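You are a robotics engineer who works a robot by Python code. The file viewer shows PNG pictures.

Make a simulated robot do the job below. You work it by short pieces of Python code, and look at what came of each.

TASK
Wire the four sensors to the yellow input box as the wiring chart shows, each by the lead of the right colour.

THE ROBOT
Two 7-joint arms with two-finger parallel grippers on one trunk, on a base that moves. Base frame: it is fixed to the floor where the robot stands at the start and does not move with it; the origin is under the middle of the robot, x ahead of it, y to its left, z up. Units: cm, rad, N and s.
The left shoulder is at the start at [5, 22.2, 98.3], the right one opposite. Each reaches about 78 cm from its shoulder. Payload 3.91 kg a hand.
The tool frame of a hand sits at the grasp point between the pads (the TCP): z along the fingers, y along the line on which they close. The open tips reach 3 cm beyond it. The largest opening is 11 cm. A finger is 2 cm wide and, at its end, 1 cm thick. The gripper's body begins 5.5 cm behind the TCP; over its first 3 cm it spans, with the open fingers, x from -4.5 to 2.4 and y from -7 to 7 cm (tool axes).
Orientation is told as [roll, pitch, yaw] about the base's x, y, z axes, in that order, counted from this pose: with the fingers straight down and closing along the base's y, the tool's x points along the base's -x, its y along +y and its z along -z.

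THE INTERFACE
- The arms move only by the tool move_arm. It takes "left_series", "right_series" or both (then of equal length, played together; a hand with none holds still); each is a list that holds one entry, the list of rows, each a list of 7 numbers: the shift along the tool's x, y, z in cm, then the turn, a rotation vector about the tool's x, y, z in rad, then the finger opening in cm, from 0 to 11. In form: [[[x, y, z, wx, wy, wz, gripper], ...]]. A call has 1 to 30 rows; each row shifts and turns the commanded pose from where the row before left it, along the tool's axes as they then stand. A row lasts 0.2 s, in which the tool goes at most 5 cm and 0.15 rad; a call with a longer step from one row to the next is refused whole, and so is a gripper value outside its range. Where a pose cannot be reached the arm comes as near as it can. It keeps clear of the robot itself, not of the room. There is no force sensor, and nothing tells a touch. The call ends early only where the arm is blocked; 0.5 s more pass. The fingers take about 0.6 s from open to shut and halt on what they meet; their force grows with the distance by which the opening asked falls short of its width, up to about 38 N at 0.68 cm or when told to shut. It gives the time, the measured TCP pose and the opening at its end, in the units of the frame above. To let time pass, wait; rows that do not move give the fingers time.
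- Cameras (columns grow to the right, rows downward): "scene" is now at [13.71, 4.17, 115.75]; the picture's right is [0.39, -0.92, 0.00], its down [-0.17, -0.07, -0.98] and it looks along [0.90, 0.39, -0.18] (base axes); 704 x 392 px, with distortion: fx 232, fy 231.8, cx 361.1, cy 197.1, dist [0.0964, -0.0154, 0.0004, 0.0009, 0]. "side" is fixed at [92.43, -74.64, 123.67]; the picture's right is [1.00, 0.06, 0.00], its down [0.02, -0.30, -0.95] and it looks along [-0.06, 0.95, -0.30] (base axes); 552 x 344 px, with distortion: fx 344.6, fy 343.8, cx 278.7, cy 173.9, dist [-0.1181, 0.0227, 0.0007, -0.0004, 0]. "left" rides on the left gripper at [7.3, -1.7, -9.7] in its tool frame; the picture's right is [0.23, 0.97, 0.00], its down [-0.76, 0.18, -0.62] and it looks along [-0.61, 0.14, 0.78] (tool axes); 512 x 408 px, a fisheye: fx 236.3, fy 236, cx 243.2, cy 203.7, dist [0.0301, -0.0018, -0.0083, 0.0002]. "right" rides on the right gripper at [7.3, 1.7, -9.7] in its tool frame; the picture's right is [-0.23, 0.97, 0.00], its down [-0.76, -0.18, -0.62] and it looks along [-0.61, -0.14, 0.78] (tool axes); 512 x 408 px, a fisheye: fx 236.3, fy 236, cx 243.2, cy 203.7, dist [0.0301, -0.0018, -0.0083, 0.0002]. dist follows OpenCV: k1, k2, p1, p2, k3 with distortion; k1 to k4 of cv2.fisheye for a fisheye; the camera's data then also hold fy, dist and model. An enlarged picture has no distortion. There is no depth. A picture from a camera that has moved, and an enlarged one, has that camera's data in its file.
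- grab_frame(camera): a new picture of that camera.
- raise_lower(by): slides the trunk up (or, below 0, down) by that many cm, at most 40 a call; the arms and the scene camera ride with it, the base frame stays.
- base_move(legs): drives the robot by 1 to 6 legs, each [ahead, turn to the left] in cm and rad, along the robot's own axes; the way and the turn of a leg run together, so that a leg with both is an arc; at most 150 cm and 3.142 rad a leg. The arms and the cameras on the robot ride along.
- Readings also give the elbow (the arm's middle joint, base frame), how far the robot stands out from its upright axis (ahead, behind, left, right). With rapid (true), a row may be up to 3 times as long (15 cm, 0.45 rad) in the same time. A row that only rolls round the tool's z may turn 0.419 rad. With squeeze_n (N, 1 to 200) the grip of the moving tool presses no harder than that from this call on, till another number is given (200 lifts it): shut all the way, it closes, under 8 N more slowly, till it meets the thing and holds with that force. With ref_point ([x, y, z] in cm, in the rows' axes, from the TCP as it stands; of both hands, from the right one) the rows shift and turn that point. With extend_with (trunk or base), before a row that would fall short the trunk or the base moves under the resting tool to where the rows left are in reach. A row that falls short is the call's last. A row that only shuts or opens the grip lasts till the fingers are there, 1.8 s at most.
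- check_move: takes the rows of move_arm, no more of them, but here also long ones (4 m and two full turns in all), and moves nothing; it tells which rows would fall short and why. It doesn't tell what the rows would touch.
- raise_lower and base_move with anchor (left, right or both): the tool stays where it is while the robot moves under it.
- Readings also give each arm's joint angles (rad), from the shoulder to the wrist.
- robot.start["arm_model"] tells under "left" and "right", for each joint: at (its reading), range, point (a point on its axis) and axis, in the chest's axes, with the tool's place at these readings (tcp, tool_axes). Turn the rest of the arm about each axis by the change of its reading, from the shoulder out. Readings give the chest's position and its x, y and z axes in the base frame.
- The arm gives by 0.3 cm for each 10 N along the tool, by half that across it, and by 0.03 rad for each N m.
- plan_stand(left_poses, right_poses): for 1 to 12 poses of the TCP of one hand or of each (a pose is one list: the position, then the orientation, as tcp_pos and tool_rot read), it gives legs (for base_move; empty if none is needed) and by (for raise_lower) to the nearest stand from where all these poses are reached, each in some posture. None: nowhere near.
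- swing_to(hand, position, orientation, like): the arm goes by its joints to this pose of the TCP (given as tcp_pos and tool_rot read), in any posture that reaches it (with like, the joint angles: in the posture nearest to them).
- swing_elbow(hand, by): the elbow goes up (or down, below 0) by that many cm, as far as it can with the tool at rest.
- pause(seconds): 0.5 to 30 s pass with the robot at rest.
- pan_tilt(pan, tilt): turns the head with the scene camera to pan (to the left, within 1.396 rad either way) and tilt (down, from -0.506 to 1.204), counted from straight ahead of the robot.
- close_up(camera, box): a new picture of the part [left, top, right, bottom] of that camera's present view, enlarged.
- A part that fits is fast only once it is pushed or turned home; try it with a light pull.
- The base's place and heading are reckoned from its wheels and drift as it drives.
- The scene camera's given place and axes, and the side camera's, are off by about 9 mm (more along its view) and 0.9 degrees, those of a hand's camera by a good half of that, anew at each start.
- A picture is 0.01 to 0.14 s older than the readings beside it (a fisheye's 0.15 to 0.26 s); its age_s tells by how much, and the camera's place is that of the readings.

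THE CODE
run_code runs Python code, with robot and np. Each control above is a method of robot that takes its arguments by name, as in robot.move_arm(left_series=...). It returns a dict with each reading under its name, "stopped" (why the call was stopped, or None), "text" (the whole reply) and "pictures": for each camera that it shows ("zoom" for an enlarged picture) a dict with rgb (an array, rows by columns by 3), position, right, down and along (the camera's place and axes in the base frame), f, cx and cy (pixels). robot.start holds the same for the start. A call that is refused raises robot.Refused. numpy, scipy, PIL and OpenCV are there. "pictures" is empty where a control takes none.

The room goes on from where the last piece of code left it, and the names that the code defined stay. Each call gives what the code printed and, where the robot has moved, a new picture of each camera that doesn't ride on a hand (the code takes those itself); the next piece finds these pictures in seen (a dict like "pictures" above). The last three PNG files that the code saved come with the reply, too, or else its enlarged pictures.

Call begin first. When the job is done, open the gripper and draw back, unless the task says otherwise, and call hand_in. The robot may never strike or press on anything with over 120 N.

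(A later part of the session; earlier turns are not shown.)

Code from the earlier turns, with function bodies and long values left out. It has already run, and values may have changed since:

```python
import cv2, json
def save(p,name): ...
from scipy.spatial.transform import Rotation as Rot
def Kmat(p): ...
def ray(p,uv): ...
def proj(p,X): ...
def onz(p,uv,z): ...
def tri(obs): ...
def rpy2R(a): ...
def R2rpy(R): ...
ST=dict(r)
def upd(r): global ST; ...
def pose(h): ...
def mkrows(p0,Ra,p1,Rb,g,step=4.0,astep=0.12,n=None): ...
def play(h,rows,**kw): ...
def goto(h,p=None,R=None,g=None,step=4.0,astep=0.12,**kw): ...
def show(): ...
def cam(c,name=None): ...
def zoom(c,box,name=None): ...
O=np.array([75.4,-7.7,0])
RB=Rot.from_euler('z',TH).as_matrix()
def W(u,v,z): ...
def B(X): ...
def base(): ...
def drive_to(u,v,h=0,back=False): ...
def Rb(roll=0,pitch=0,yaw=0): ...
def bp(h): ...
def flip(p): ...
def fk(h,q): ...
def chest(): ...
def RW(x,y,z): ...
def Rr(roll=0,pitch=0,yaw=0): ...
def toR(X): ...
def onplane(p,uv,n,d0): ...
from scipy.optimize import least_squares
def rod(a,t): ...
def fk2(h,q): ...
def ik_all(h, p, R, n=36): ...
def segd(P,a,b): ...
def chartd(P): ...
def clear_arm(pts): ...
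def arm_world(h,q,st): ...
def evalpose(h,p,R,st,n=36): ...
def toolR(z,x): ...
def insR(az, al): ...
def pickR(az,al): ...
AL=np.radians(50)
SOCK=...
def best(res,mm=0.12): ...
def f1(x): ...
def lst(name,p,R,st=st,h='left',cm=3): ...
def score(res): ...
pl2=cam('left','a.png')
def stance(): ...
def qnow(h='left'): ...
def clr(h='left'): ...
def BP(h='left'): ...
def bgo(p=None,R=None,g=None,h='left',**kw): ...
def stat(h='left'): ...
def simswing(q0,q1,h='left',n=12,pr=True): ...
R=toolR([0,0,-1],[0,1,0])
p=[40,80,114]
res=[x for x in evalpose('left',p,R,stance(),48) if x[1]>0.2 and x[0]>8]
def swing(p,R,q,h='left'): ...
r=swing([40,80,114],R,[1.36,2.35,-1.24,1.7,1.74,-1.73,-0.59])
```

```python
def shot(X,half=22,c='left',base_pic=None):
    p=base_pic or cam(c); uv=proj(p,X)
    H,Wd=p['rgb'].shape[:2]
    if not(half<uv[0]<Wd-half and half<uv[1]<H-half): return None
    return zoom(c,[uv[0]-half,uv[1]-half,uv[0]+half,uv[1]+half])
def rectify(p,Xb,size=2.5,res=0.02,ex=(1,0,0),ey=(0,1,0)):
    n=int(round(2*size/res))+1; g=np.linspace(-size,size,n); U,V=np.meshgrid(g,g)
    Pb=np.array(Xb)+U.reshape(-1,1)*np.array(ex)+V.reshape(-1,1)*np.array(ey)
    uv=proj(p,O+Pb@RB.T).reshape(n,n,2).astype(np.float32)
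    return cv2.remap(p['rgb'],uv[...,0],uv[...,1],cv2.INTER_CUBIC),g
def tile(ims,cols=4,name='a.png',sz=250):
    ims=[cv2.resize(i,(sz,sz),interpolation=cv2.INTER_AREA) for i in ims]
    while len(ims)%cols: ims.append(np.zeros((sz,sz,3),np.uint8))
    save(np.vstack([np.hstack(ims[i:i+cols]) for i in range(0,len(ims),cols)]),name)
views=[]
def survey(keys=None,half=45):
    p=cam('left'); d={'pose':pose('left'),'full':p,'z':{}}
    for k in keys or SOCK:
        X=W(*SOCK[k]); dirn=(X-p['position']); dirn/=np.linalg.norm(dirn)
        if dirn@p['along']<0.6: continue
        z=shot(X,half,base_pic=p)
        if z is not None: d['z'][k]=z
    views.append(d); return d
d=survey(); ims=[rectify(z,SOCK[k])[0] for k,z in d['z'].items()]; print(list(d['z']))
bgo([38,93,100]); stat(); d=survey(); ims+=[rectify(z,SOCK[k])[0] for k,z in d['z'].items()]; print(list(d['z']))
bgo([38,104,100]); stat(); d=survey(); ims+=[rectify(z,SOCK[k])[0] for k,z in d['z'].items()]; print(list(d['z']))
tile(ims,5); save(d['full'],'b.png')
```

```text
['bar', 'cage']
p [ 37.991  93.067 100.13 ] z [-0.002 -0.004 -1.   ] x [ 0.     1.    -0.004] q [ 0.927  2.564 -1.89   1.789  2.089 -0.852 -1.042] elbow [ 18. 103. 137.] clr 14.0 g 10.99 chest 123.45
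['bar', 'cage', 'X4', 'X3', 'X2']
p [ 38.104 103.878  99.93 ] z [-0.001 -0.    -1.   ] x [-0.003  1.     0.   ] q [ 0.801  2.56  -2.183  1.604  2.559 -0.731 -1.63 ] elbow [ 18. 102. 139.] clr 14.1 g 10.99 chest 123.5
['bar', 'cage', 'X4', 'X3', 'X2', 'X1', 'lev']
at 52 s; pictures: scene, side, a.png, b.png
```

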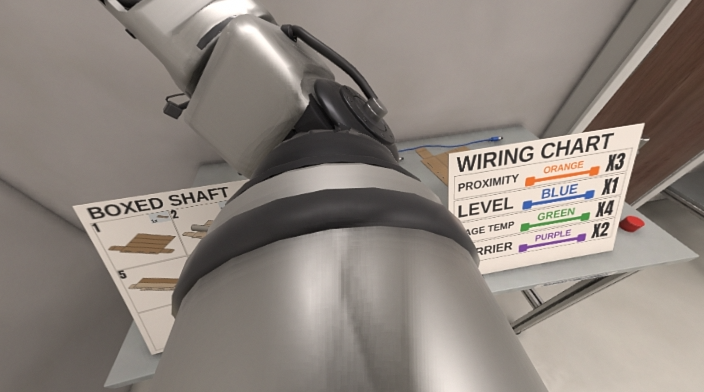

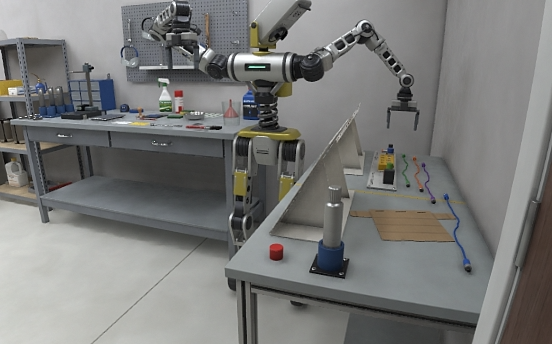

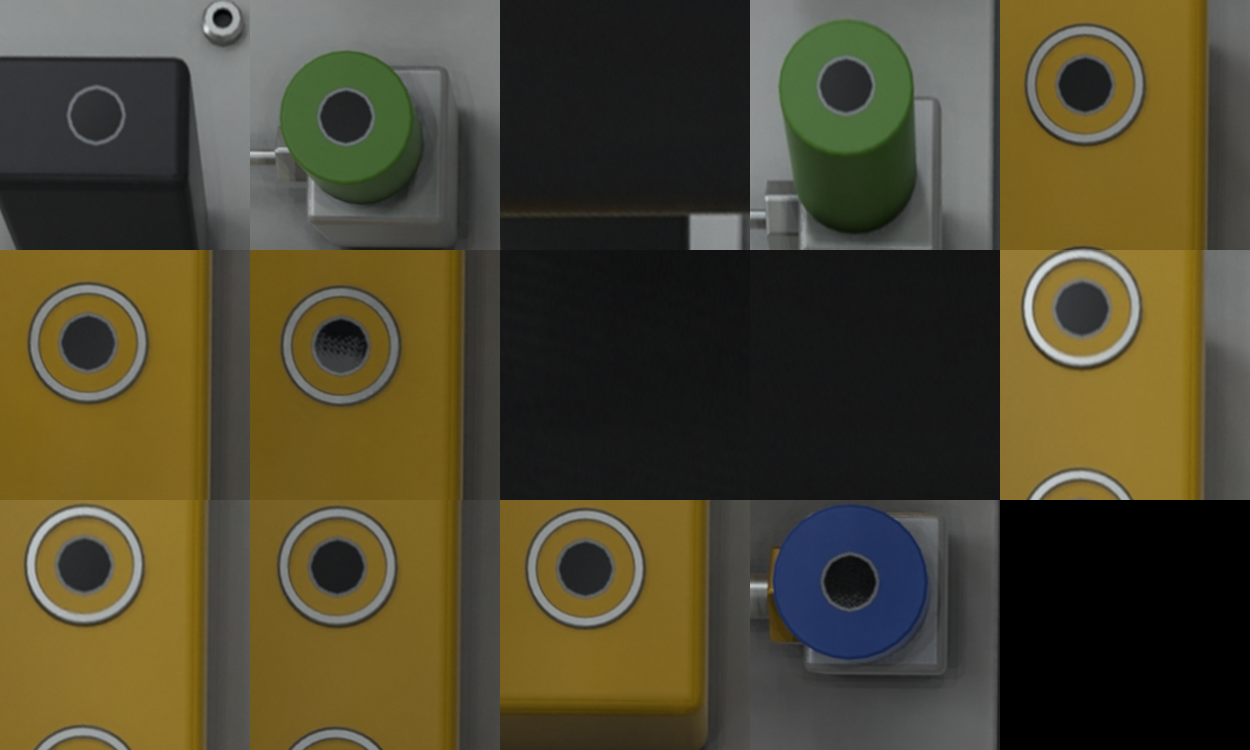

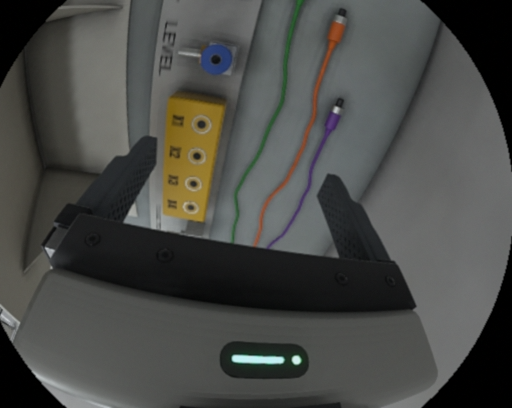

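```python
from scipy.ndimage import map_coordinates, gaussian_filter
def find_sock(p,Xb,size=2.0,rad=0.52,dbg=None):
    im,g=rectify(p,Xb,size+0.8); res=g[1]-g[0]
    gr=im.max(2).astype(np.float32); gr=np.log(gaussian_filter(gr,1.0)+10)
    n=int(0.7/res); yy,xx=np.mgrid[-n:n+1,-n:n+1]*res; rr=np.hypot(xx,yy); an=np.arctan2(yy,xx)
    sc=[]
    for k in range(8):
        m=(np.floor((an+np.pi)/(2*np.pi)*8)%8==k)
        a=m&(rr>rad)&(rr<rad+0.08); b=m&(rr>rad-0.16)&(rr<rad-0.06)
        sc.append(cv2.filter2D(gr,-1,(a/a.sum()-b/b.sum()).astype(np.float32)))
    s=np.sort(np.array(sc),0)[:4].mean(0); s[:n]=s[-n:]=-9; s[:,:n]=s[:,-n:]=-9
    iy,ix=np.unravel_index(s.argmax(),s.shape); c=np.array([g[ix],g[iy]]); smax=s.max()
    gl=gaussian_filter(im.astype(np.float32).mean(2),1.0)
    for it in range(2):
        th=np.linspace(0,2*np.pi,72,endpoint=False); rs=np.arange(rad-0.15,rad+0.1,0.005)
        X=c[0]+np.outer(np.cos(th),rs);Y=c[1]+np.outer(np.sin(th),rs)
        v=map_coordinates(gl,[(Y-g[0])/res,(X-g[0])/res],order=1); dv=np.gradient(gaussian_filter(v,(0,2)),axis=1)
        rk=rs[dv.argmax(1)]; P=c+np.stack([np.cos(th),np.sin(th)],1)*rk[:,None]
        f=least_squares(lambda x:np.linalg.norm(P-x[:2],axis=1)-x[2],[*c,rad],loss='cauchy',f_scale=0.02); c=f.x[:2]
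    X=np.array(Xb,float)+[c[0],c[1],0]
    if dbg is not None:
        im=im.copy(); cv2.circle(im,(int(round((c[0]-g[0])/res)),int(round((c[1]-g[0])/res))),int(f.x[2]/res),(255,0,0),1); dbg.append(im)
    return proj(p,W(*X)),X,float(smax),float(f.x[2]),float(np.median(np.abs(f.fun)))
def slerp(Ra,Rb_,t): return Ra@Rot.from_rotvec(Rot.from_matrix(Ra.T@Rb_).as_rotvec()*t).as_matrix()
def sgo(p=None,R=None,g=None,seg=6.0,aseg=0.3,minclr=3.0,step=3.0,astep=0.1):
    # guarded straight move of the left hand, in segments
    p0,Ra=BP(); p=p0 if p is None else np.array(p,float); R=Ra if R is None else R
    n=max(1,int(np.ceil(max(np.linalg.norm(p-p0)/seg,np.linalg.norm(Rot.from_matrix(Ra.T@R).as_rotvec())/aseg))))
    for i in range(1,n+1):
        c0=clr(); r=bgo(p0+(p-p0)*i/n,slerp(Ra,R,i/n),g,step=step,astep=astep); c=clr()
        if r.get('stopped') or 'out of reach' in r['text']:
            print([l for l in r['text'].split('\n') if 'reach' in l or 'short' in l]); stat(); raise RuntimeError('short')
        if c<minclr and c<c0-0.2: stat(); raise RuntimeError('clearance')
def ypr(yaw=0,pitch=0,roll=0,xdir=1):
    # tool down with x toward xdir*v; pitch>0 swings the fingers toward +v; roll>0 swings the fingers toward +u; yaw about vertical
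    return rod([0,0,1],yaw)@rod([0,1,0],-roll)@rod([1,0,0],pitch)@toolR([0,0,-1],[0,xdir,0])
for p,R in [([38,110,100],ypr(0,0.25)),([37,104,97],ypr(0,0.6)),([37,94,96],ypr(0,0.85)),([37,84,96],ypr(0,0.85)),([38,82,97],ypr(0.5,0.5,0)),([38,84,98],ypr(-0.4,0.3,0.0)),([39,78,97],ypr(0,0.2,0.25)),([38,72,96],ypr(0,0.3,-0.2))]:
    sgo(p,R); stat(); d=survey()
dbg=[];OBS=[]
for i,d in enumerate(views):
    for k,z in d['z'].items():
        uv,X,s,rad,e=find_sock(z,SOCK[k],dbg=dbg); print(i,k,X,round(s,2),round(rad,3),round(e,3))
        d.setdefault('det',{})[k]=(uv,s,rad,e)
tile(dbg,9,sz=140)
```

```text
p [ 38.069 110.01   99.91 ] z [ 0.003  0.244 -0.97 ] x [-0.002  0.97   0.244] q [ 0.689  2.471 -2.292  1.576  2.473 -0.628 -1.562] elbow [ 20.  99. 140.] clr 13.9 g 10.99 chest 123.29
p [ 36.846 104.088  97.02 ] z [-0.007  0.562 -0.827] x [0.003 0.827 0.562] q [-0.031  2.122 -1.906  1.777  2.36  -0.4   -0.986] elbow [ 26.  84. 137.] clr 12.1 g 10.99 chest 123.51
p [37.007 93.952 96.03 ] z [ 0.002  0.75  -0.661] x [0.003 0.661 0.75 ] q [-0.483  2.103 -1.246  1.758  2.122 -0.768 -0.475] elbow [ 26.  76. 135.] clr 11.8 g 10.99 chest 123.5
p [37.032 84.089 96.17 ] z [-0.003  0.749 -0.662] x [0.001 0.662 0.749] q [-0.536  2.115 -0.918  1.653  2.143 -1.056 -0.396] elbow [ 26.  75. 135.] clr 11.9 g 10.99 chest 123.24
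p [38.193 81.968 96.93 ] z [-0.228  0.421 -0.878] x [-0.419  0.771  0.479] q [-0.154  2.1   -1.232  1.531  2.532 -1.019 -0.41 ] elbow [ 26.  80. 137.] clr 15.0 g 10.99 chest 123.44
p [38.015 84.053 97.92 ] z [ 0.116  0.267 -0.957] x [0.375 0.88  0.291] q [ 0.066  2.293 -1.452  1.901  2.147 -0.525 -0.967] elbow [ 23.  84. 142.] clr 12.6 g 10.99 chest 123.45
p [39.075 77.846 97.12 ] z [ 0.241  0.199 -0.95 ] x [-0.049  0.98   0.193] q [-0.295  2.323 -1.196  1.913  2.21  -0.309 -0.38 ] elbow [ 22.  77. 142.] clr 12.4 g 10.99 chest 123.37
p [37.824 72.072 95.97 ] z [-0.19   0.298 -0.936] x [0.064 0.955 0.291] q [-0.108  2.007 -0.96   1.454  2.388 -1.087 -0.712] elbow [ 27.  81. 134.] clr 16.7 g 10.99 chest 123.37
0 bar [34.623 70.805 85.   ] 0.59 0.508 0.003
0 cage [34.519 80.636 85.   ] 0.85 0.508 0.003
1 bar [36.811 72.368 85.   ] 0.01 0.476 0.041
1 cage [34.519 80.012 85.   ] 0.71 0.516 0.003
1 X4 [33.902 87.896 82.5  ] 0.88 0.524 0.004
1 X3 [33.86  92.358 82.5  ] 0.67 0.524 0.004
1 X2 [33.819 96.821 82.5  ] 0.45 0.522 0.003
2 bar [33.643 71.592 85.   ] 0.01 0.471 0.04
2 cage [36.675 81.711 85.   ] 0.01 0.51 0.034
2 X4 [33.836 87.369 82.5  ] 0.59 0.52 0.004
2 X3 [33.788 91.8   82.5  ] 0.73 0.519 0.004
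2 X2 [33.747 96.234 82.5  ] 0.86 0.52 0.005
2 X1 [ 33.708 100.671  82.5  ] 0.72 0.521 0.004
2 lev [ 34.197 108.835  85.   ] 1.0 0.513 0.003
3 bar [34.436 71.842 85.   ] 0.0 0.523 0.023
3 cage [35.95  80.236 85.   ] 0.0 0.494 0.035
3 X4 [35.013 86.813 82.5  ] 0.02 0.492 0.035
3 X3 [32.61  91.543 82.5  ] 0.02 0.446 0.042
3 X2 [33.998 95.938 82.5  ] 0.55 0.517 0.004
3 X1 [ 33.967 100.372  82.5  ] 0.79 0.522 0.003
3 lev [ 34.417 108.624  85.   ] 0.43 0.516 0.004
3 prox [ 34.317 118.551  85.   ] 0.78 0.515 0.004
4 X4 [34.211 90.164 82.5  ] 0.13 0.418 0.036
4 X3 [34.554 91.3   82.5  ] 0.02 0.505 0.049
4 X2 [36.757 99.218 82.5  ] 0.04 0.473 0.042
4 X1 [ 33.853 101.247  82.5  ] 1.32 0.523 0.003
4 lev [ 34.331 109.362  85.   ] 0.75 0.519 0.004
4 prox [ 34.266 119.342  85.   ] 0.9 0.517 0.003
5 cage [36.469 80.313 85.   ] 0.0 0.527 0.038
5 X4 [35.395 87.91  82.5  ] 0.03 0.442 0.039
5 X3 [33.801 93.129 82.5  ] 0.38 0.529 0.004
5 X2 [33.775 97.622 82.5  ] 0.68 0.53 0.004
5 X1 [ 33.744 102.115  82.5  ] 0.97 0.527 0.003
5 lev [ 34.249 110.053  85.   ] 1.0 0.518 0.003
6 bar [36.789 70.768 85.   ] 0.0 0.486 0.046
6 cage [34.522 82.802 85.   ] 0.03 0.408 0.019
6 X4 [33.822 89.364 82.5  ] 0.8 0.529 0.004
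6 X3 [33.795 93.87  82.5  ] 0.89 0.528 0.003
6 X2 [33.766 98.372 82.5  ] 0.84 0.527 0.003
6 X1 [ 33.738 102.875  82.5  ] 0.88 0.526 0.004
7 bar [33.12  72.386 85.   ] 0.08 0.519 0.039
7 cage [34.51  80.654 85.   ] 1.06 0.518 0.003
7 X4 [33.82  88.785 82.5  ] 0.72 0.526 0.004
7 X3 [33.728 93.241 82.5  ] 1.07 0.521 0.003
7 X2 [33.648 97.673 82.5  ] 0.93 0.519 0.004
8 bar [33.963 69.063 85.   ] 0.01 0.469 0.048
8 cage [34.371 80.529 85.   ] 0.9 0.52 0.005
8 X4 [33.743 88.622 82.5  ] 0.58 0.526 0.004
8 X3 [33.721 93.092 82.5  ] 0.75 0.526 0.004
9 bar [34.902 70.709 85.   ] 0.96 0.515 0.004
9 cage [34.765 80.641 85.   ] 0.8 0.518 0.003
10 bar [34.405 71.12  85.   ] 0.73 0.52 0.004
10 cage [34.329 81.11  85.   ] 0.8 0.52 0.004
at 70 s; pictures: scene, side, a.png
```

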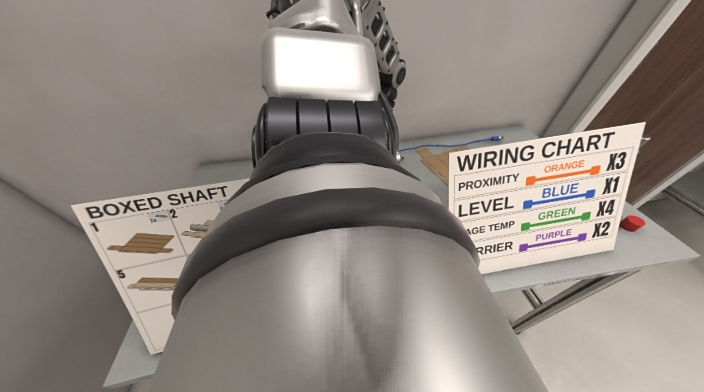

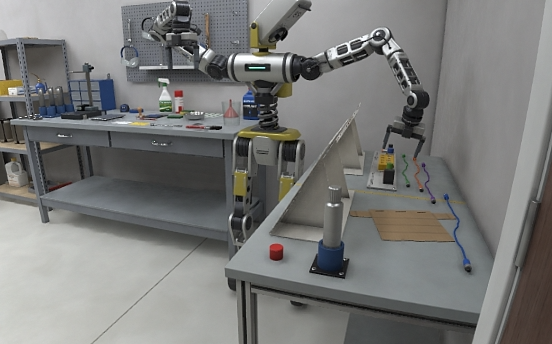

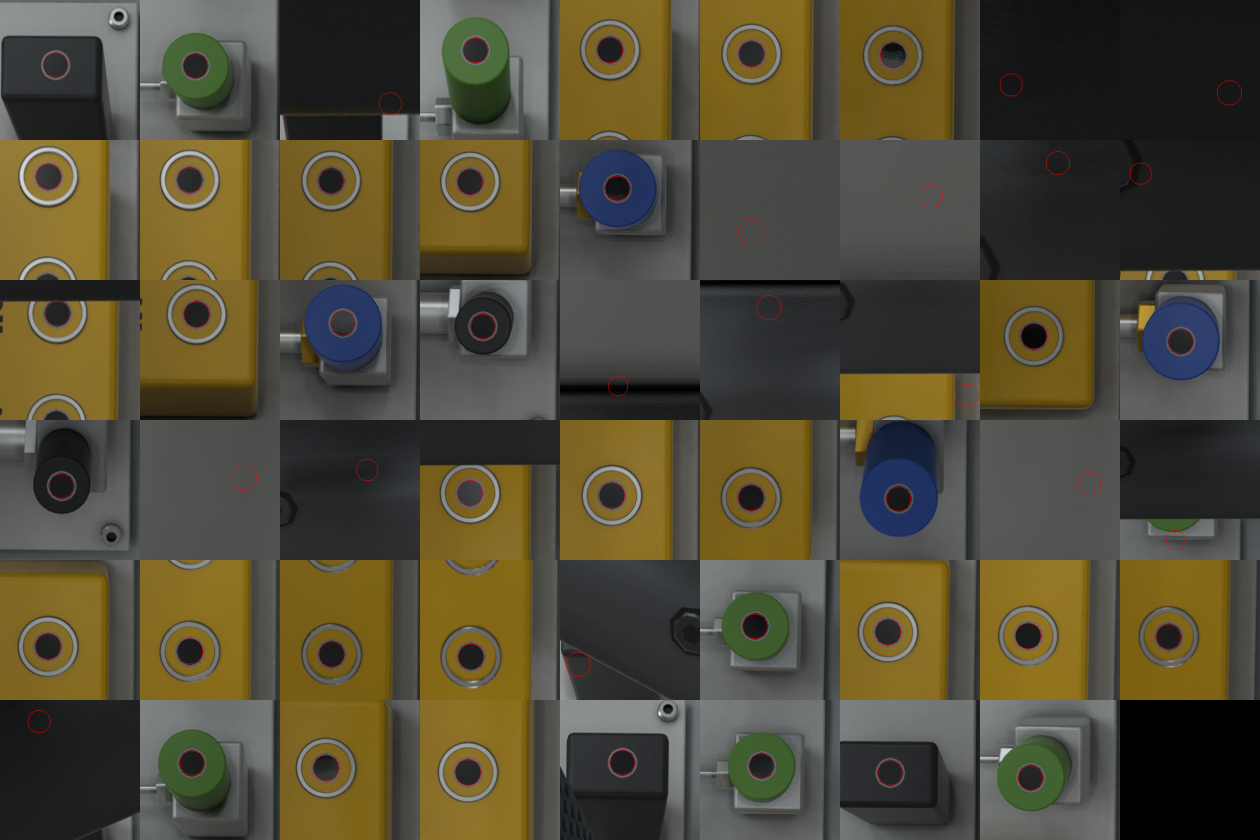

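```python
CAL={'left':np.zeros(6),'right':np.zeros(6)}
def corr(p,x,dv=None):
    Rc=np.stack([p['right'],p['down'],p['along']],1); U,_,Vt=np.linalg.svd(Rc); Rc=U@Vt
    q=dict(p); pos=p['position']+Rc@x[:3]; Rn=Rc@Rot.from_rotvec(x[3:6]).as_matrix()
    if dv is not None:
        piv=pos+Rn@np.array([0,0,12.]); Rd=Rot.from_rotvec(dv[3:]).as_matrix(); pos=piv+Rd@(pos-piv)+dv[:3]; Rn=Rd@Rn
    q['position']=pos; q['right'],q['down'],q['along']=Rn.T; return q
def BA(views,pr=True,sp=0.06,sa=0.002):
    keys=list(SOCK); obs=[(i,k,d['z'][k],d['det'][k][0]) for i,d in enumerate(views) for k in d['det'] if d['det'][k][1]>0.3 and d['det'][k][3]<0.01]
    loc=[]
    for i,k,z,uv in obs:
        n=np.array([(uv[0]-z['cx'])/z['f'],(uv[1]-z['cy'])/z['f'],1]); loc.append(n/np.linalg.norm(n))
    nv=len(views)
    def f(x):
        c=x[:6];S=x[6:30].reshape(8,3);D=x[30:].reshape(nv,6); out=[]
        cs=[corr(d['full'],c,D[i]) for i,d in enumerate(views)]
        for (i,k,z,uv),n in zip(obs,loc):
            q=cs[i]; d=W(*S[keys.index(k)])-q['position']; d=np.array([d@q['right'],d@q['down'],d@q['along']]); d/=np.linalg.norm(d)
            out+=list((d-n)/0.0005)
        return np.concatenate([out,c[:3]/0.5,c[3:]/0.01,(D[:,:3]/sp).ravel(),(D[:,3:]/sa).ravel()])
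    x0=np.concatenate([CAL['left'],np.array([SOCK[k] for k in keys]).ravel(),np.zeros(6*nv)])
    s=least_squares(f,x0); x=s.x; cov=np.linalg.inv(s.jac.T@s.jac); sd=np.sqrt(np.diag(cov))
    if pr:
        print('cal',x[:3],x[3:6]*1000,'sd',sd[:3],sd[3:6]*1000,'rms',np.sqrt(np.mean(s.fun[:3*len(obs)]**2)))
        for j,k in enumerate(keys): print(k,x[6+3*j:9+3*j],sd[6+3*j:9+3*j])
        print((x[30:].reshape(nv,6)*[1,1,1,1000,1000,1000]).round(2))
    return x[:6],{k:x[6+3*j:9+3*j] for j,k in enumerate(keys)}
c,S=BA(views)
```

```text
cal [ 0.274  0.196 -0.343] [-3.477 -2.244 -0.904] sd [0.112 0.109 0.073] [3.524 2.376 2.015] rms 0.30188714863338356
bar [34.916 71.322 86.538] [0.107 0.097 0.166]
cage [34.816 80.79  86.498] [0.101 0.08  0.117]
X4 [34.231 88.504 84.395] [0.1   0.088 0.088]
X3 [34.187 92.723 84.374] [0.101 0.09  0.077]
X2 [34.146 96.941 84.347] [0.101 0.091 0.073]
X1 [ 34.12  101.156  84.344] [0.103 0.092 0.076]
lev [ 34.557 108.9    86.32 ] [0.106 0.087 0.096]
prox [ 34.486 118.478  86.287] [0.114 0.087 0.162]
[[-0.07 -0.08  0.05 -1.64  1.55  0.63]
 [-0.02 -0.06  0.   -0.92  0.73  1.67]
 [ 0.04 -0.04  0.05 -1.64 -0.22  0.08]
 [-0.08  0.12 -0.05  2.87  1.19 -2.44]
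 [-0.04 -0.04 -0.02 -0.53  0.5   0.44]
 [ 0.05 -0.02 -0.01 -0.25 -0.98  0.98]
 [ 0.06 -0.07 -0.03 -1.15 -0.89  1.1 ]
 [ 0.01  0.05  0.08  1.74 -0.7  -6.36]
 [ 0.09  0.03 -0.05  0.85 -1.08  2.63]
 [-0.04  0.07 -0.01  0.86  0.47 -1.31]
 [-0.01  0.03 -0.01  0.55 -0.03  1.21]]
at 70 s; pictures: none, as the robot has not moved
```

```python
CAL['left']=c; SOCK={k:tuple(v) for k,v in S.items()}
_cam,_zoom=cam,zoom
def cam(c,name=None):
    p=_cam(c,name); return corr(p,CAL[c]) if c in CAL else p
def zoom(c,box,name=None):
    p=_zoom(c,box,name); return corr(p,CAL[c]) if c in CAL else p
def survey(keys=None,half=45):
    p=_cam('left'); pc=corr(p,CAL['left']); d={'pose':pose('left'),'full':p,'z':{},'det':{}}
    for k in keys or SOCK:
        X=W(*SOCK[k]); dirn=(X-p['position']); dirn/=np.linalg.norm(dirn)
        if dirn@p['along']<0.6: continue
        z=shot(X,half,base_pic=pc)
        if z is not None:
            d['z'][k]=z; uv,X,s,rad,e=find_sock(z,SOCK[k],size=1.0); d['det'][k]=(uv,s,rad,e)
    views.append(d); return d
# screw on the plate and table features, from the stored views
a=corr(views[0]['full'],c); b=corr(views[9]['full'],c); e=corr(views[10]['full'],c)
ims=[]
for p in (a,b,e):
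    for z in (80,):
        ims.append(rectify(p,(42,70,z),size=15,res=0.06)[0])
tile(ims,3,sz=500)
GP=np.array([[x,y,z] for x in(-1,1) for y in(-6.5,6.5) for z in(3,)]+[[x,y,z] for x in(-4.5,2.4) for y in(-7,0,7) for z in(-5.5,-11)]+[[x,y,z] for x in(5,10) for y in(-4,1) for z in(-9,-13)],float)
def grip_clear(p,R,zmin=88):
    P=p+GP@R.T
    return min(chartd(P).min(),(64-P[:,0]).min(),(P[:,2]-zmin).min())
def tool_world(q,h='left'):
    st=stance(); Rc=rod([0,0,1],st[2]); p,R,_,_=fk2(h,q); return Rc@p+[st[0],st[1],st[3]],Rc@R
def simswing(q0,q1,h='left',n=20,pr=False):
    st=stance(); cs=[]
    for t in np.linspace(0,1,n):
        q=q0+(q1-q0)*t; pts=arm_world(h,q,st); p,R=tool_world(q,h)
        c=min(clear_arm(pts),grip_clear(p,R)); cs.append(c)
        if pr: print(round(t,2),'tcp',p.round(0),'elb',pts[3].round(0),'wr',pts[5].round(0),f1(c))
    return min(cs)
def options(p,R,n=48,cm=5,mm=0.2):
    for c_,m,q in evalpose('left',p,R,stance(),n):
        if c_>cm and m>mm and q[1]>0.8: print(f1(c_),round(m,2),q.round(2),arm_world('left',q,stance())[3].round(0),f1(simswing(qnow(),q)))
print('hover');options([40,92,100],ypr(0,0,0,-1))
R=pickR(np.pi/2,AL);print('gF');options(np.array([42,120,81])-2.3*R[:,2],R)
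R=insR(-np.pi/2,AL);print('X4');options(np.array([34.2,88.5,86.6])-2.3*R[:,2],R)
```

```text
hover
15.8 0.22 [ 0.31  2.35 -1.9   1.72 -0.12  0.59 -1.67] [ 22.  90. 142.] 3.6
15.8 0.25 [ 0.17  2.32 -1.89  1.72  0.11  0.59 -1.85] [ 23.  87. 142.] 3.6
15.8 0.28 [ 0.03  2.29 -1.87  1.72  0.34  0.61 -2.02] [ 23.  85. 141.] 3.6
15.8 0.27 [-0.11  2.26 -1.85  1.72 -2.6  -0.66  0.96] [ 24.  82. 141.] -1.2
15.8 0.31 [-0.11  2.26 -1.85  1.72  0.55  0.66 -2.18] [ 24.  82. 141.] 3.6
15.8 0.33 [-0.26  2.23 -1.82  1.72 -2.41 -0.72  0.84] [ 24.  80. 140.] -1.0
15.8 0.33 [-0.26  2.23 -1.82  1.72  0.73  0.72 -2.31] [ 24.  80. 140.] 3.5
15.8 0.24 [ 2.72  0.93  1.36  1.72 -2.25 -0.79  0.73] [ 25.  77. 138.] 3.6
15.8 0.24 [ 2.72  0.93  1.36  1.72  0.89  0.79 -2.41] [ 25.  77. 138.] 3.6
15.8 0.35 [-0.42  2.21 -1.78  1.72 -2.25 -0.79  0.73] [ 25.  77. 138.] -0.9
15.8 0.35 [-0.42  2.21 -1.78  1.72  0.89  0.79 -2.41] [ 25.  77. 138.] 3.2
15.8 0.41 [ 2.56  0.95  1.4   1.72 -2.12 -0.87  0.66] [ 25.  75. 137.] 3.6
15.8 0.41 [ 2.56  0.95  1.4   1.72  1.02  0.87 -2.49] [ 25.  75. 137.] 3.6
15.8 0.37 [-0.58  2.19 -1.74  1.72 -2.12 -0.87  0.66] [ 25.  75. 137.] -0.8
15.8 0.37 [-0.58  2.19 -1.74  1.72  1.02  0.87 -2.49] [ 25.  75. 137.] 2.8
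15.8 0.57 [ 2.39  0.96  1.45  1.72 -2.   -0.96  0.6 ] [ 25.  73. 135.] 3.6
15.8 0.46 [ 2.39  0.96  1.45  1.72  1.14  0.96 -2.55] [ 25.  73. 135.] 3.6
15.8 0.39 [-0.75  2.18 -1.69  1.72 -2.   -0.96  0.6 ] [ 25.  73. 135.] -0.7
15.8 0.39 [-0.75  2.18 -1.69  1.72  1.14  0.96 -2.55] [ 25.  73. 135.] 2.1
15.8 0.74 [ 2.22  0.97  1.51  1.72 -1.89 -1.05  0.55] [ 25.  71. 133.] 3.6
15.8 0.41 [ 2.22  0.97  1.51  1.72  1.25  1.05 -2.59] [ 25.  71. 133.] 3.6
15.8 0.23 [-0.92  2.17 -1.64  1.72 -1.89 -1.05  0.55] [ 25.  71. 133.] -0.6
15.8 0.23 [-0.92  2.17 -1.64  1.72  1.25  1.05 -2.59] [ 25.  71. 133.] 1.5
15.8 0.8 [ 2.05  0.97  1.56  1.72 -1.79 -1.15  0.52] [ 25.  70. 130.] 3.6
15.8 0.38 [ 2.05  0.97  1.56  1.72  1.35  1.15 -2.62] [ 25.  70. 130.] 3.6
15.7 0.76 [ 1.88  0.97  1.62  1.72 -1.7  -1.25  0.5 ] [ 25.  69. 128.] 3.6
15.7 0.36 [ 1.88  0.97  1.62  1.72  1.44  1.25 -2.64] [ 25.  69. 128.] 3.6
14.4 0.66 [ 1.7   0.97  1.67  1.72 -1.62 -1.35  0.49] [ 25.  68. 125.] 3.6
14.4 0.35 [ 1.7   0.97  1.67  1.72  1.53  1.35 -2.65] [ 25.  68. 125.] 3.6
12.8 0.56 [ 1.54  0.95  1.72  1.72 -1.53 -1.45  0.49] [ 25.  68. 123.] 3.6
12.8 0.35 [ 1.54  0.95  1.72  1.72  1.61  1.45 -2.65] [ 25.  68. 123.] 3.6
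11.0 0.46 [ 1.37  0.94  1.77  1.72 -1.45 -1.55  0.5 ] [ 24.  68. 120.] 3.5
11.0 0.36 [ 1.37  0.94  1.77  1.72  1.69  1.55 -2.64] [ 24.  68. 120.] 3.6
8.9 0.36 [ 1.21  0.91  1.81  1.72 -1.36 -1.65  0.52] [ 24.  68. 117.] 3.2
8.9 0.36 [ 1.21  0.91  1.81  1.72  1.78  1.65 -2.62] [ 24.  68. 117.] 3.6
7.2 0.26 [ 1.06  0.89  1.84  1.72 -1.28 -1.75  0.54] [ 24.  69. 114.] 3.2
7.2 0.26 [ 1.06  0.89  1.84  1.72  1.86  1.75 -2.6 ] [ 24.  69. 114.] 3.6
gF
8.3 0.22 [ 1.92  1.88  2.35  0.9   2.61 -0.47  1.86] [ 28.  93. 118.] -8.2
8.3 0.22 [ 1.92  1.88  2.35  0.9  -0.53  0.47 -1.28] [ 28.  93. 118.] -8.2
7.8 0.48 [ 2.08  1.85  2.08  0.9  -0.31  0.44 -1.4 ] [ 28.  91. 118.] -8.2
7.2 0.29 [-0.86  1.31 -1.37  0.9  -0.07  0.43 -1.54] [ 28.  90. 117.] -14.2
7.2 0.69 [ 2.28  1.83  1.77  0.9  -0.07  0.43 -1.54] [ 28.  90. 117.] -8.2
6.4 0.51 [-0.64  1.32 -1.7   0.9   0.18  0.43 -1.68] [ 28.  89. 116.] -13.4
6.4 0.47 [ 2.5   1.83  1.44  0.9   0.18  0.43 -1.68] [ 28.  89. 116.] -8.2
5.5 0.54 [-0.43  1.3  -2.02  0.9   0.41  0.45 -1.81] [ 28.  88. 115.] -12.9
5.5 0.26 [ 2.71  1.84  1.12  0.9   0.41  0.45 -1.81] [ 28.  88. 115.] -8.2
X4
7.5 0.36 [-0.16  1.53 -2.19  1.46 -1.52 -1.65  0.1 ] [ 29.  85. 121.] -3.0
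at 70 s; pictures: a.png
```

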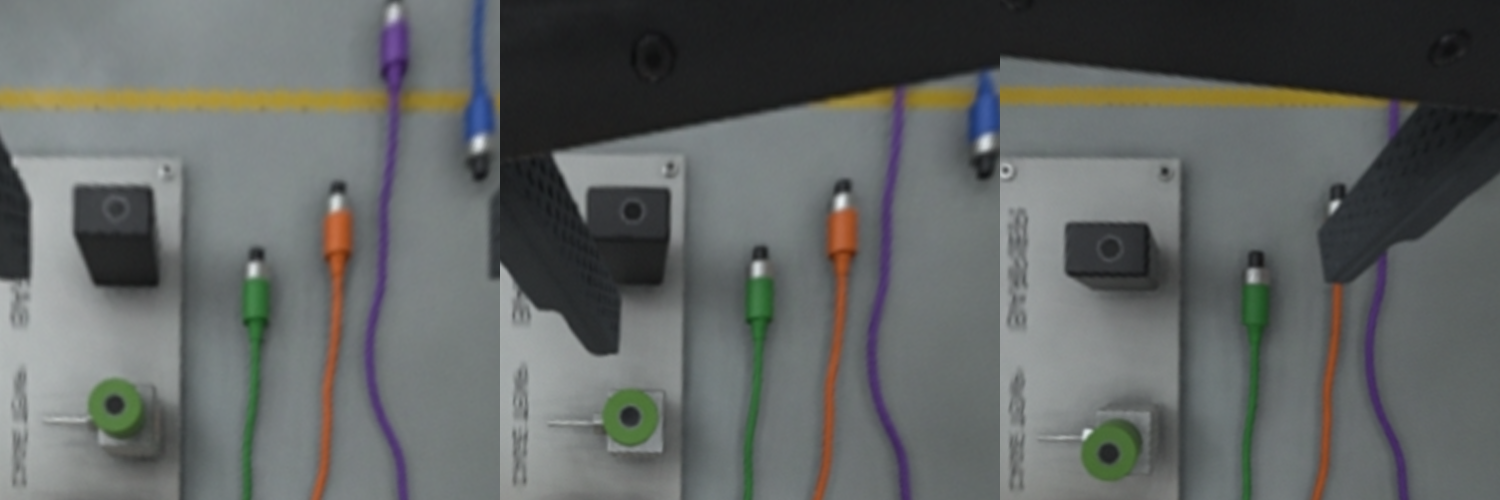

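```python
upd(robot.pan_tilt(pan=-0.45,tilt=0.1))
goto('right',RW(42,-16,128),Rr(0,0,0),g=2.0)
def toolview(c,h,ax,size=13,ctr=(0,0,-6),res=0.03,zoomit=True):
    p,R=pose(h); P0=p+R@np.array(ctr,float); full=cam(c)
    ex={'x':R[:,0],'y':R[:,1]}[ax]; ey=R[:,2]
    uv=proj(full,[P0+a*size*ex+b*size*ey for a in(-1,1) for b in(-1,1)])
    H,Wd=full['rgb'].shape[:2]
    z=zoom(c,[max(0,uv[:,0].min()),max(0,uv[:,1].min()),min(Wd,uv[:,0].max()),min(H,uv[:,1].max())])
    im,g=rectify(z,B(P0),size,res,RB.T@ex,RB.T@ey); im=im.copy()
    o={'x':ctr[0],'y':ctr[1]}[ax]
    for t in range(-20,21):
        i=int(round((t-o+size)/res)); j=int(round((t-ctr[2]+size)/res))
        if 0<=i<len(g): cv2.line(im,(i,0),(i,8),(255,0,0),1); cv2.putText(im,str(t),(i-6,20),0,0.35,(255,0,0))
        if 0<=j<len(g): cv2.line(im,(0,j),(8,j),(255,0,0),1); cv2.putText(im,str(t),(10,j+4),0,0.35,(255,0,0))
    return im
save(toolview('scene','right','y'),'a.png')
print(toR(cam('scene')['position']))
goto('right',RW(42,-16,128),Rr(0,0,1.1))
save(toolview('scene','right','x'),'b.png')
print(ST['right_joint angles'])
```

```text
[ 13.543  -4.67  141.67 ]
goto err right [0.189 0.035 0.   ] 0.138
[1.981, 0.616, -1.346, 1.583, -1.197, 2.011, -3.011]
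at 76 s; pictures: scene, side, a.png, b.png
```

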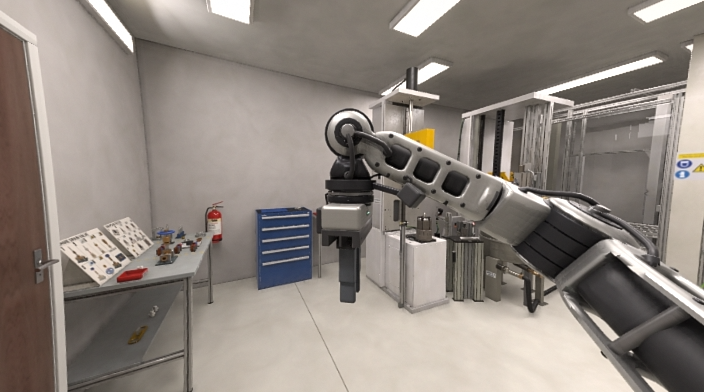

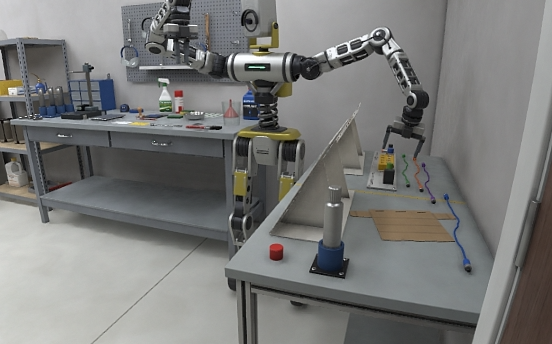

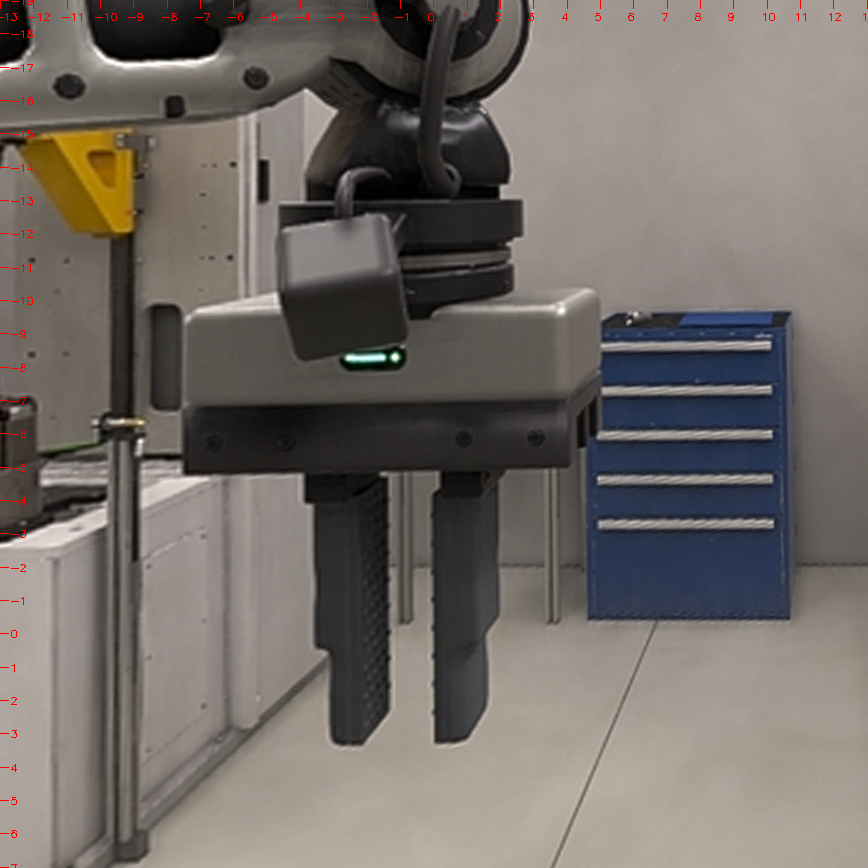

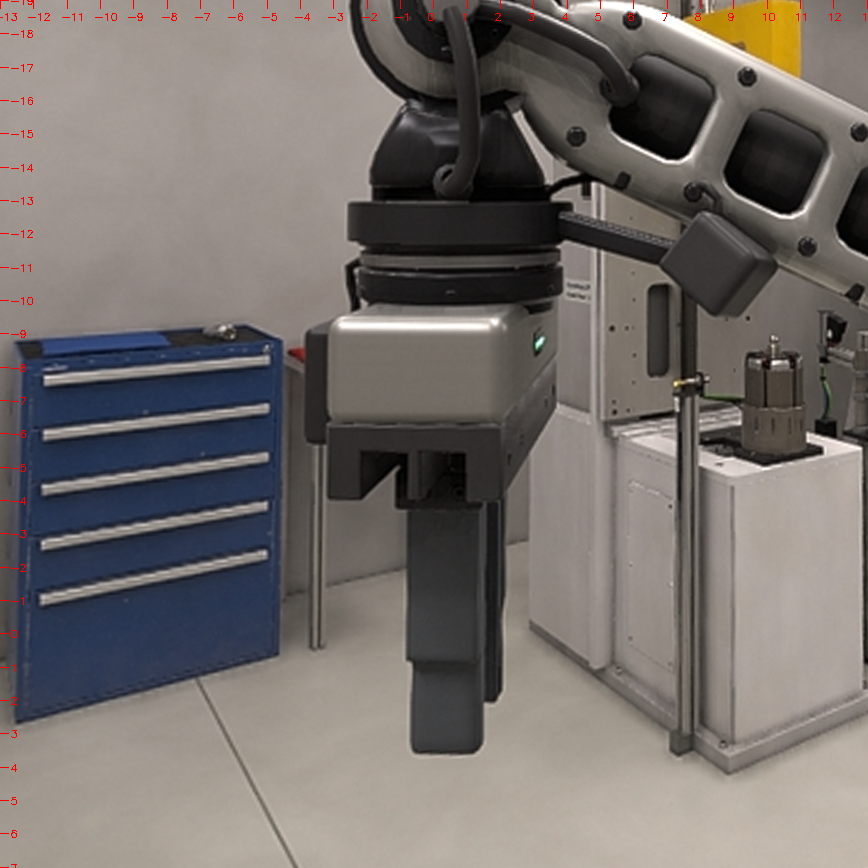

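```python
goto('right',RW(36,-18,126),Rr(0,0,0),g=4.0)
sgo([43,73,93],ypr(0,0.5),g=5.0); stat()
sgo([43,72,88.5],ypr(0,0.5)); stat()
d=survey()
g1=shot(W(42.4,72.5,80.4),60); save(g1,'a.png'); print(B(g1['position']))
sgo([44,74,90],ypr(0,-0.3)); stat()
d=survey()
g2=shot(W(42.4,72.5,80.4),50); save(g2,'b.png'); print(B(g2['position']))
tile([rectify(g,(42.4,72.5,80.4),size=4,res=0.016)[0] for g in(g1,g2)],2,'c.png',501)
```

```text
p [43.09  73.013 93.13 ] z [ 0.002  0.479 -0.878] x [0.003 0.878 0.479] q [-0.421  1.874 -0.66   1.257  2.089 -1.161 -0.522] elbow [ 28.  79. 130.] clr 16.0 g 4.97 chest 123.35
p [42.969 72.038 88.37 ] z [ 0.004  0.486 -0.874] x [0.001 0.874 0.486] q [-0.569  1.583 -0.192  1.136  1.698 -1.353 -0.429] elbow [ 29.  82. 123.] clr 11.3 g 4.97 chest 123.38
[ 41.384  73.622 100.92 ]
p [44.109 73.919 90.21 ] z [-0.004 -0.301 -0.954] x [ 0.001  0.954 -0.301] q [ 0.663  1.946 -1.798  1.408  2.854 -0.534 -1.381] elbow [ 28.  89. 130.] clr 16.3 g 4.97 chest 123.42
[42.708 83.999 97.714]
at 84 s; pictures: scene, side, a.png, b.png, c.png
```

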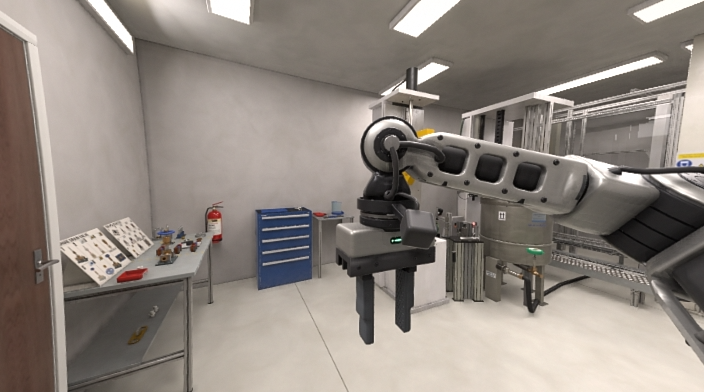

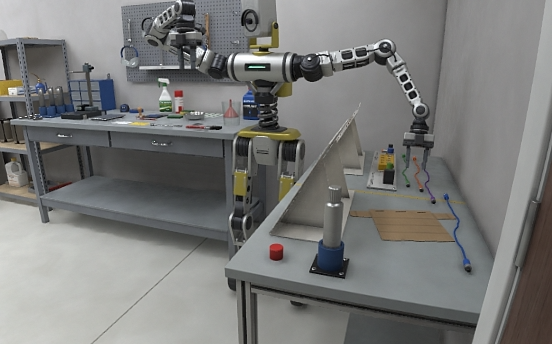

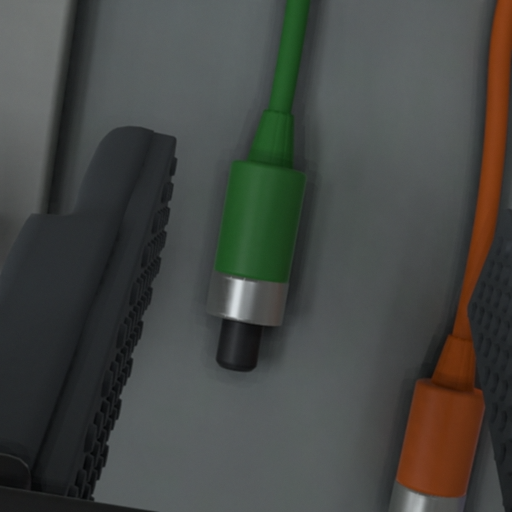

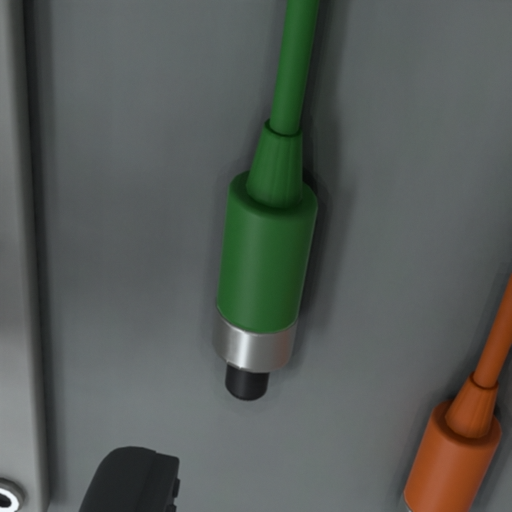

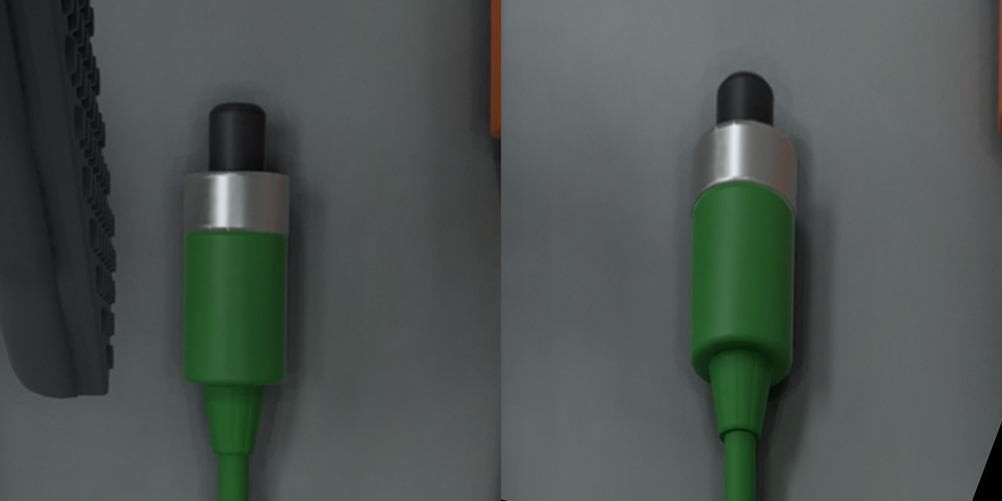

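```python
DIM=dict(rp=0.45,s1=1.1,rr=0.83,s2=2.03,rb=0.8,s3=4.43,rc0=0.46,rc1=0.32,s4=5.53)
def prof(s,D=DIM):
    r=np.where(s<D['s1'],D['rp']-np.clip(0.2-s,0,1)**2/0.2,np.where(s<D['s2'],D['rr'],np.where(s<D['s3'],D['rb'],np.where(s<D['s4'],D['rc0']+(D['rc1']-D['rc0'])*(s-D['s3'])/(D['s4']-D['s3']),0.27))))
    return np.where((s<0)|(s>D['s4']+1.5),-1,r)
def frame_d(d,C):
    a=C-d*(C@d); a/=np.linalg.norm(a); return a,np.cross(d,a)
def contour(T,d,C,D=DIM):
    # T tip, d = direction in which the pin points; returns points, tangents, labels
    a,b=frame_d(d,C-T); dist=(C-T)@a; P=[];Tg=[];L=[]
    def line(s0,s1,r0,r1,n,lab):
        for sg in(1,-1):
            for t in np.linspace(0,1,n):
                s=s0+(s1-s0)*t; r=r0+(r1-r0)*t; k=(r1-r0)/(s1-s0); sc=-(C-T)@d
                c=np.clip((r+k*(sc-s))/dist,-0.99,0.99); e=a*c+b*sg*np.sqrt(1-c*c)
                P.append(T-d*s+r*e); Tg.append(-d+k*e); L.append(lab)
    def circ(s,r,n,lab):
        for th in np.linspace(0,2*np.pi,n,endpoint=False):
            P.append(T-d*s+r*(a*np.cos(th)+b*np.sin(th))); Tg.append(-a*np.sin(th)+b*np.cos(th)); L.append(lab)
    line(0.3,D['s1']-0.1,D['rp'],D['rp'],5,0); line(D['s1']+0.12,D['s2']-0.12,D['rr'],D['rr'],6,1); line(D['s2']+0.15,D['s3']-0.2,D['rb'],D['rb'],14,2)
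    line(D['s3']+0.1,D['s4']-0.1,D['rc0']+(D['rc1']-D['rc0'])*0.09,D['rc0']+(D['rc1']-D['rc0'])*0.91,7,3)
    circ(D['s1']+0.02,D['rr']-0.01,40,4); circ(D['s2'],D['rr']-0.015,40,5); circ(D['s3']-0.04,D['rb']-0.035,48,6); circ(D['s4'],D['rc1'],20,7); circ(0.06,D['rp']-0.1,16,8)
    return np.array(P),np.array(Tg),np.array(L)
def visible(P,L,T,d,C,tool=None,D=DIM):
    v=C-P; v/=np.linalg.norm(v,axis=1,keepdims=True); ts=np.concatenate([np.arange(0.12,3,0.06),np.arange(3,9,0.15)])
    Q=P[:,None]+v[:,None]*ts[None,:,None]; s=-(Q-T)@d; rad=np.linalg.norm(Q-T+s[...,None]*d,axis=2)
    vis=~np.any(rad<prof(s,D)-0.025,1)
    if tool is not None:
        p,R,w=tool; q=(Q-p)@R
        thick=np.where(q[...,2]<0.3,1.6,1.15)
        vis&=~np.any((np.abs(q[...,0])<1.12)&(np.abs(q[...,1])>w/2-0.12)&(np.abs(q[...,1])<w/2+thick)&(q[...,2]<3.1),1)
        vis&=~np.any((np.abs(q[...,0])<2.5)&(q[...,2]<-5.3),1)
    # rear and tip rims: only where they are a silhouette
    sP=-(P-T)@d; e=P-T+sP[:,None]*d; e/=np.linalg.norm(e,axis=1,keepdims=True); ne=(e*v).sum(1); nd=v@d
    vis&=~((L==6)&(ne*(-nd)>0)); vis&=~((L==8)&(ne*nd>0)); vis&=~((L==7)&(ne<0.05)); vis&=~(((L==4)|(L==5))&(ne<0.03))
    return vis
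def fit_plug(pics,T,d,tools=None,free=(),prior=None,ranges=(0.35,0.2,0.1,0.06,0.05),pr=True,use=None):
    # pics in the base frame; T,d in the base frame
    T=np.array(T,float); d=np.array(d,float); d/=np.linalg.norm(d); D=dict(DIM); tools=tools or [None]*len(pics)
    labs=[gaussian_filter(cv2.cvtColor(p['rgb'],cv2.COLOR_RGB2LAB).astype(np.float32)*[1,1.6,1.6],(1.2,1.2,0)) for p in pics]
    for rg in ranges:
        data=[]
        for p,im,tl in zip(pics,labs,tools):
            C=p['position']; P,Tg,L=contour(T,d,C,D); vis=visible(P,L,T,d,C,tl,D)
            if use is not None: vis&=np.isin(L,use)
            uv=proj(p,P); t=proj(p,P+0.02*Tg)-uv; t/=np.linalg.norm(t,axis=1,keepdims=True); n=np.stack([-t[:,1],t[:,0]],1)
            scale=p['f']/((T-2.5*d-C)@p['along']); ks=np.arange(-rg*scale-2,rg*scale+2,0.25)
            H,Wd=im.shape[:2]; vis&=(uv[:,0]>5)&(uv[:,0]<Wd-5)&(uv[:,1]>5)&(uv[:,1]<H-5)
            X=uv[:,None]+n[:,None]*ks[None,:,None]
            prof_=np.stack([np.mean([map_coordinates(im[...,c],[X[...,1]+o*t[:,1:2],X[...,0]+o*t[:,:1]],order=1,mode='nearest') for o in(-1.5,0,1.5)],0) for c in range(3)],-1)
            gr=np.linalg.norm(np.gradient(prof_,axis=1),axis=2)*4
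            j=(gr*np.exp(-0.5*(ks/(rg*scale))**2)).argmax(1); st=gr[np.arange(len(j)),j]
            vis&=(st>1.2)&(j>0)&(j<len(ks)-1)
            data.append((p,vis,uv+n*ks[j][:,None],n,scale,L))
        a,b=frame_d(d,np.array([0.3,0.5,0.81])); M=T-3.2*d
        def un(x):
            d2=d+a*x[3]+b*x[4]; d2/=np.linalg.norm(d2); D2=dict(D)
            for k,v in zip(free,x[5:]): D2[k]=D[k]+v
            return M+x[:3]+3.2*d2,d2,D2
        def f(x):
            T2,d2,D2=un(x); out=[]
            for p,vis,m,n,sc,L in data:
                P=contour(T2,d2,p['position'],D2)[0][vis]; out.append(((proj(p,P)-m[vis])*n[vis]).sum(1)/sc/0.015)
            if prior is not None: out.append(np.atleast_1d(prior(T2,d2)))
            out.append(x*[*[1]*3,2,2,*[5]*len(free)])
            return np.concatenate(out)
        npts=sum(v[1].sum() for v in data)
        def loss(z):
            rho=np.stack([z,np.ones_like(z),np.zeros_like(z)]); k=max(1,(rg/0.06)**2); zz=z[:npts]/k
            rho[0,:npts]=k*np.log1p(zz); rho[1,:npts]=1/(1+zz); rho[2,:npts]=-1/(1+zz)**2/k
            return rho
        s=least_squares(f,np.zeros(5+len(free)),loss=loss,max_nfev=15,diff_step=None,x_scale=0.1); T,d,D=un(s.x)
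    res=np.abs(s.fun[:npts])*0.015
    if pr: print('fit n',npts,'med',round(np.median(res),4),'inl',round((res<0.03).mean(),2),{k:round(float(D[k]),3) for k in free})
    ims=[]
    for (p,vis,m,n,sc,L) in data:
        im=np.clip(255*(p['rgb']/255.)**0.7,0,255).astype(np.uint8).copy(); P=contour(T,d,p['position'],D)[0]; uv=proj(p,P)
        for q,v in zip(uv,vis):
            if v: cv2.circle(im,(int(round(q[0]*8)),int(round(q[1]*8))),8,(255,0,0),-1,cv2.LINE_AA,3)
        q=proj(p,T); cv2.drawMarker(im,(int(round(q[0])),int(round(q[1]))),(255,255,0),0,10); ims.append(im)
    return T,d,D,ims
T,d,D,ims=fit_plug([g1,g2],W(42.2,70.15,80.4),RB@[0.02,-1,0],free=('rp','s1','rr','s2','rb','rc0','rc1','s4'))
print(B(T),RB.T@d); tile(ims,2,'a.png',512)
```

```text
fit n 259 med 0.0095 inl 0.73 {'rp': 0.384, 's1': 1.174, 'rr': 0.813, 's2': 2.093, 'rb': 0.8, 'rc0': 0.496, 'rc1': 0.303, 's4': 5.517}
[42.325 70.164 80.856] [ 0.02  -0.999  0.032]
at 84 s; pictures: a.png
```

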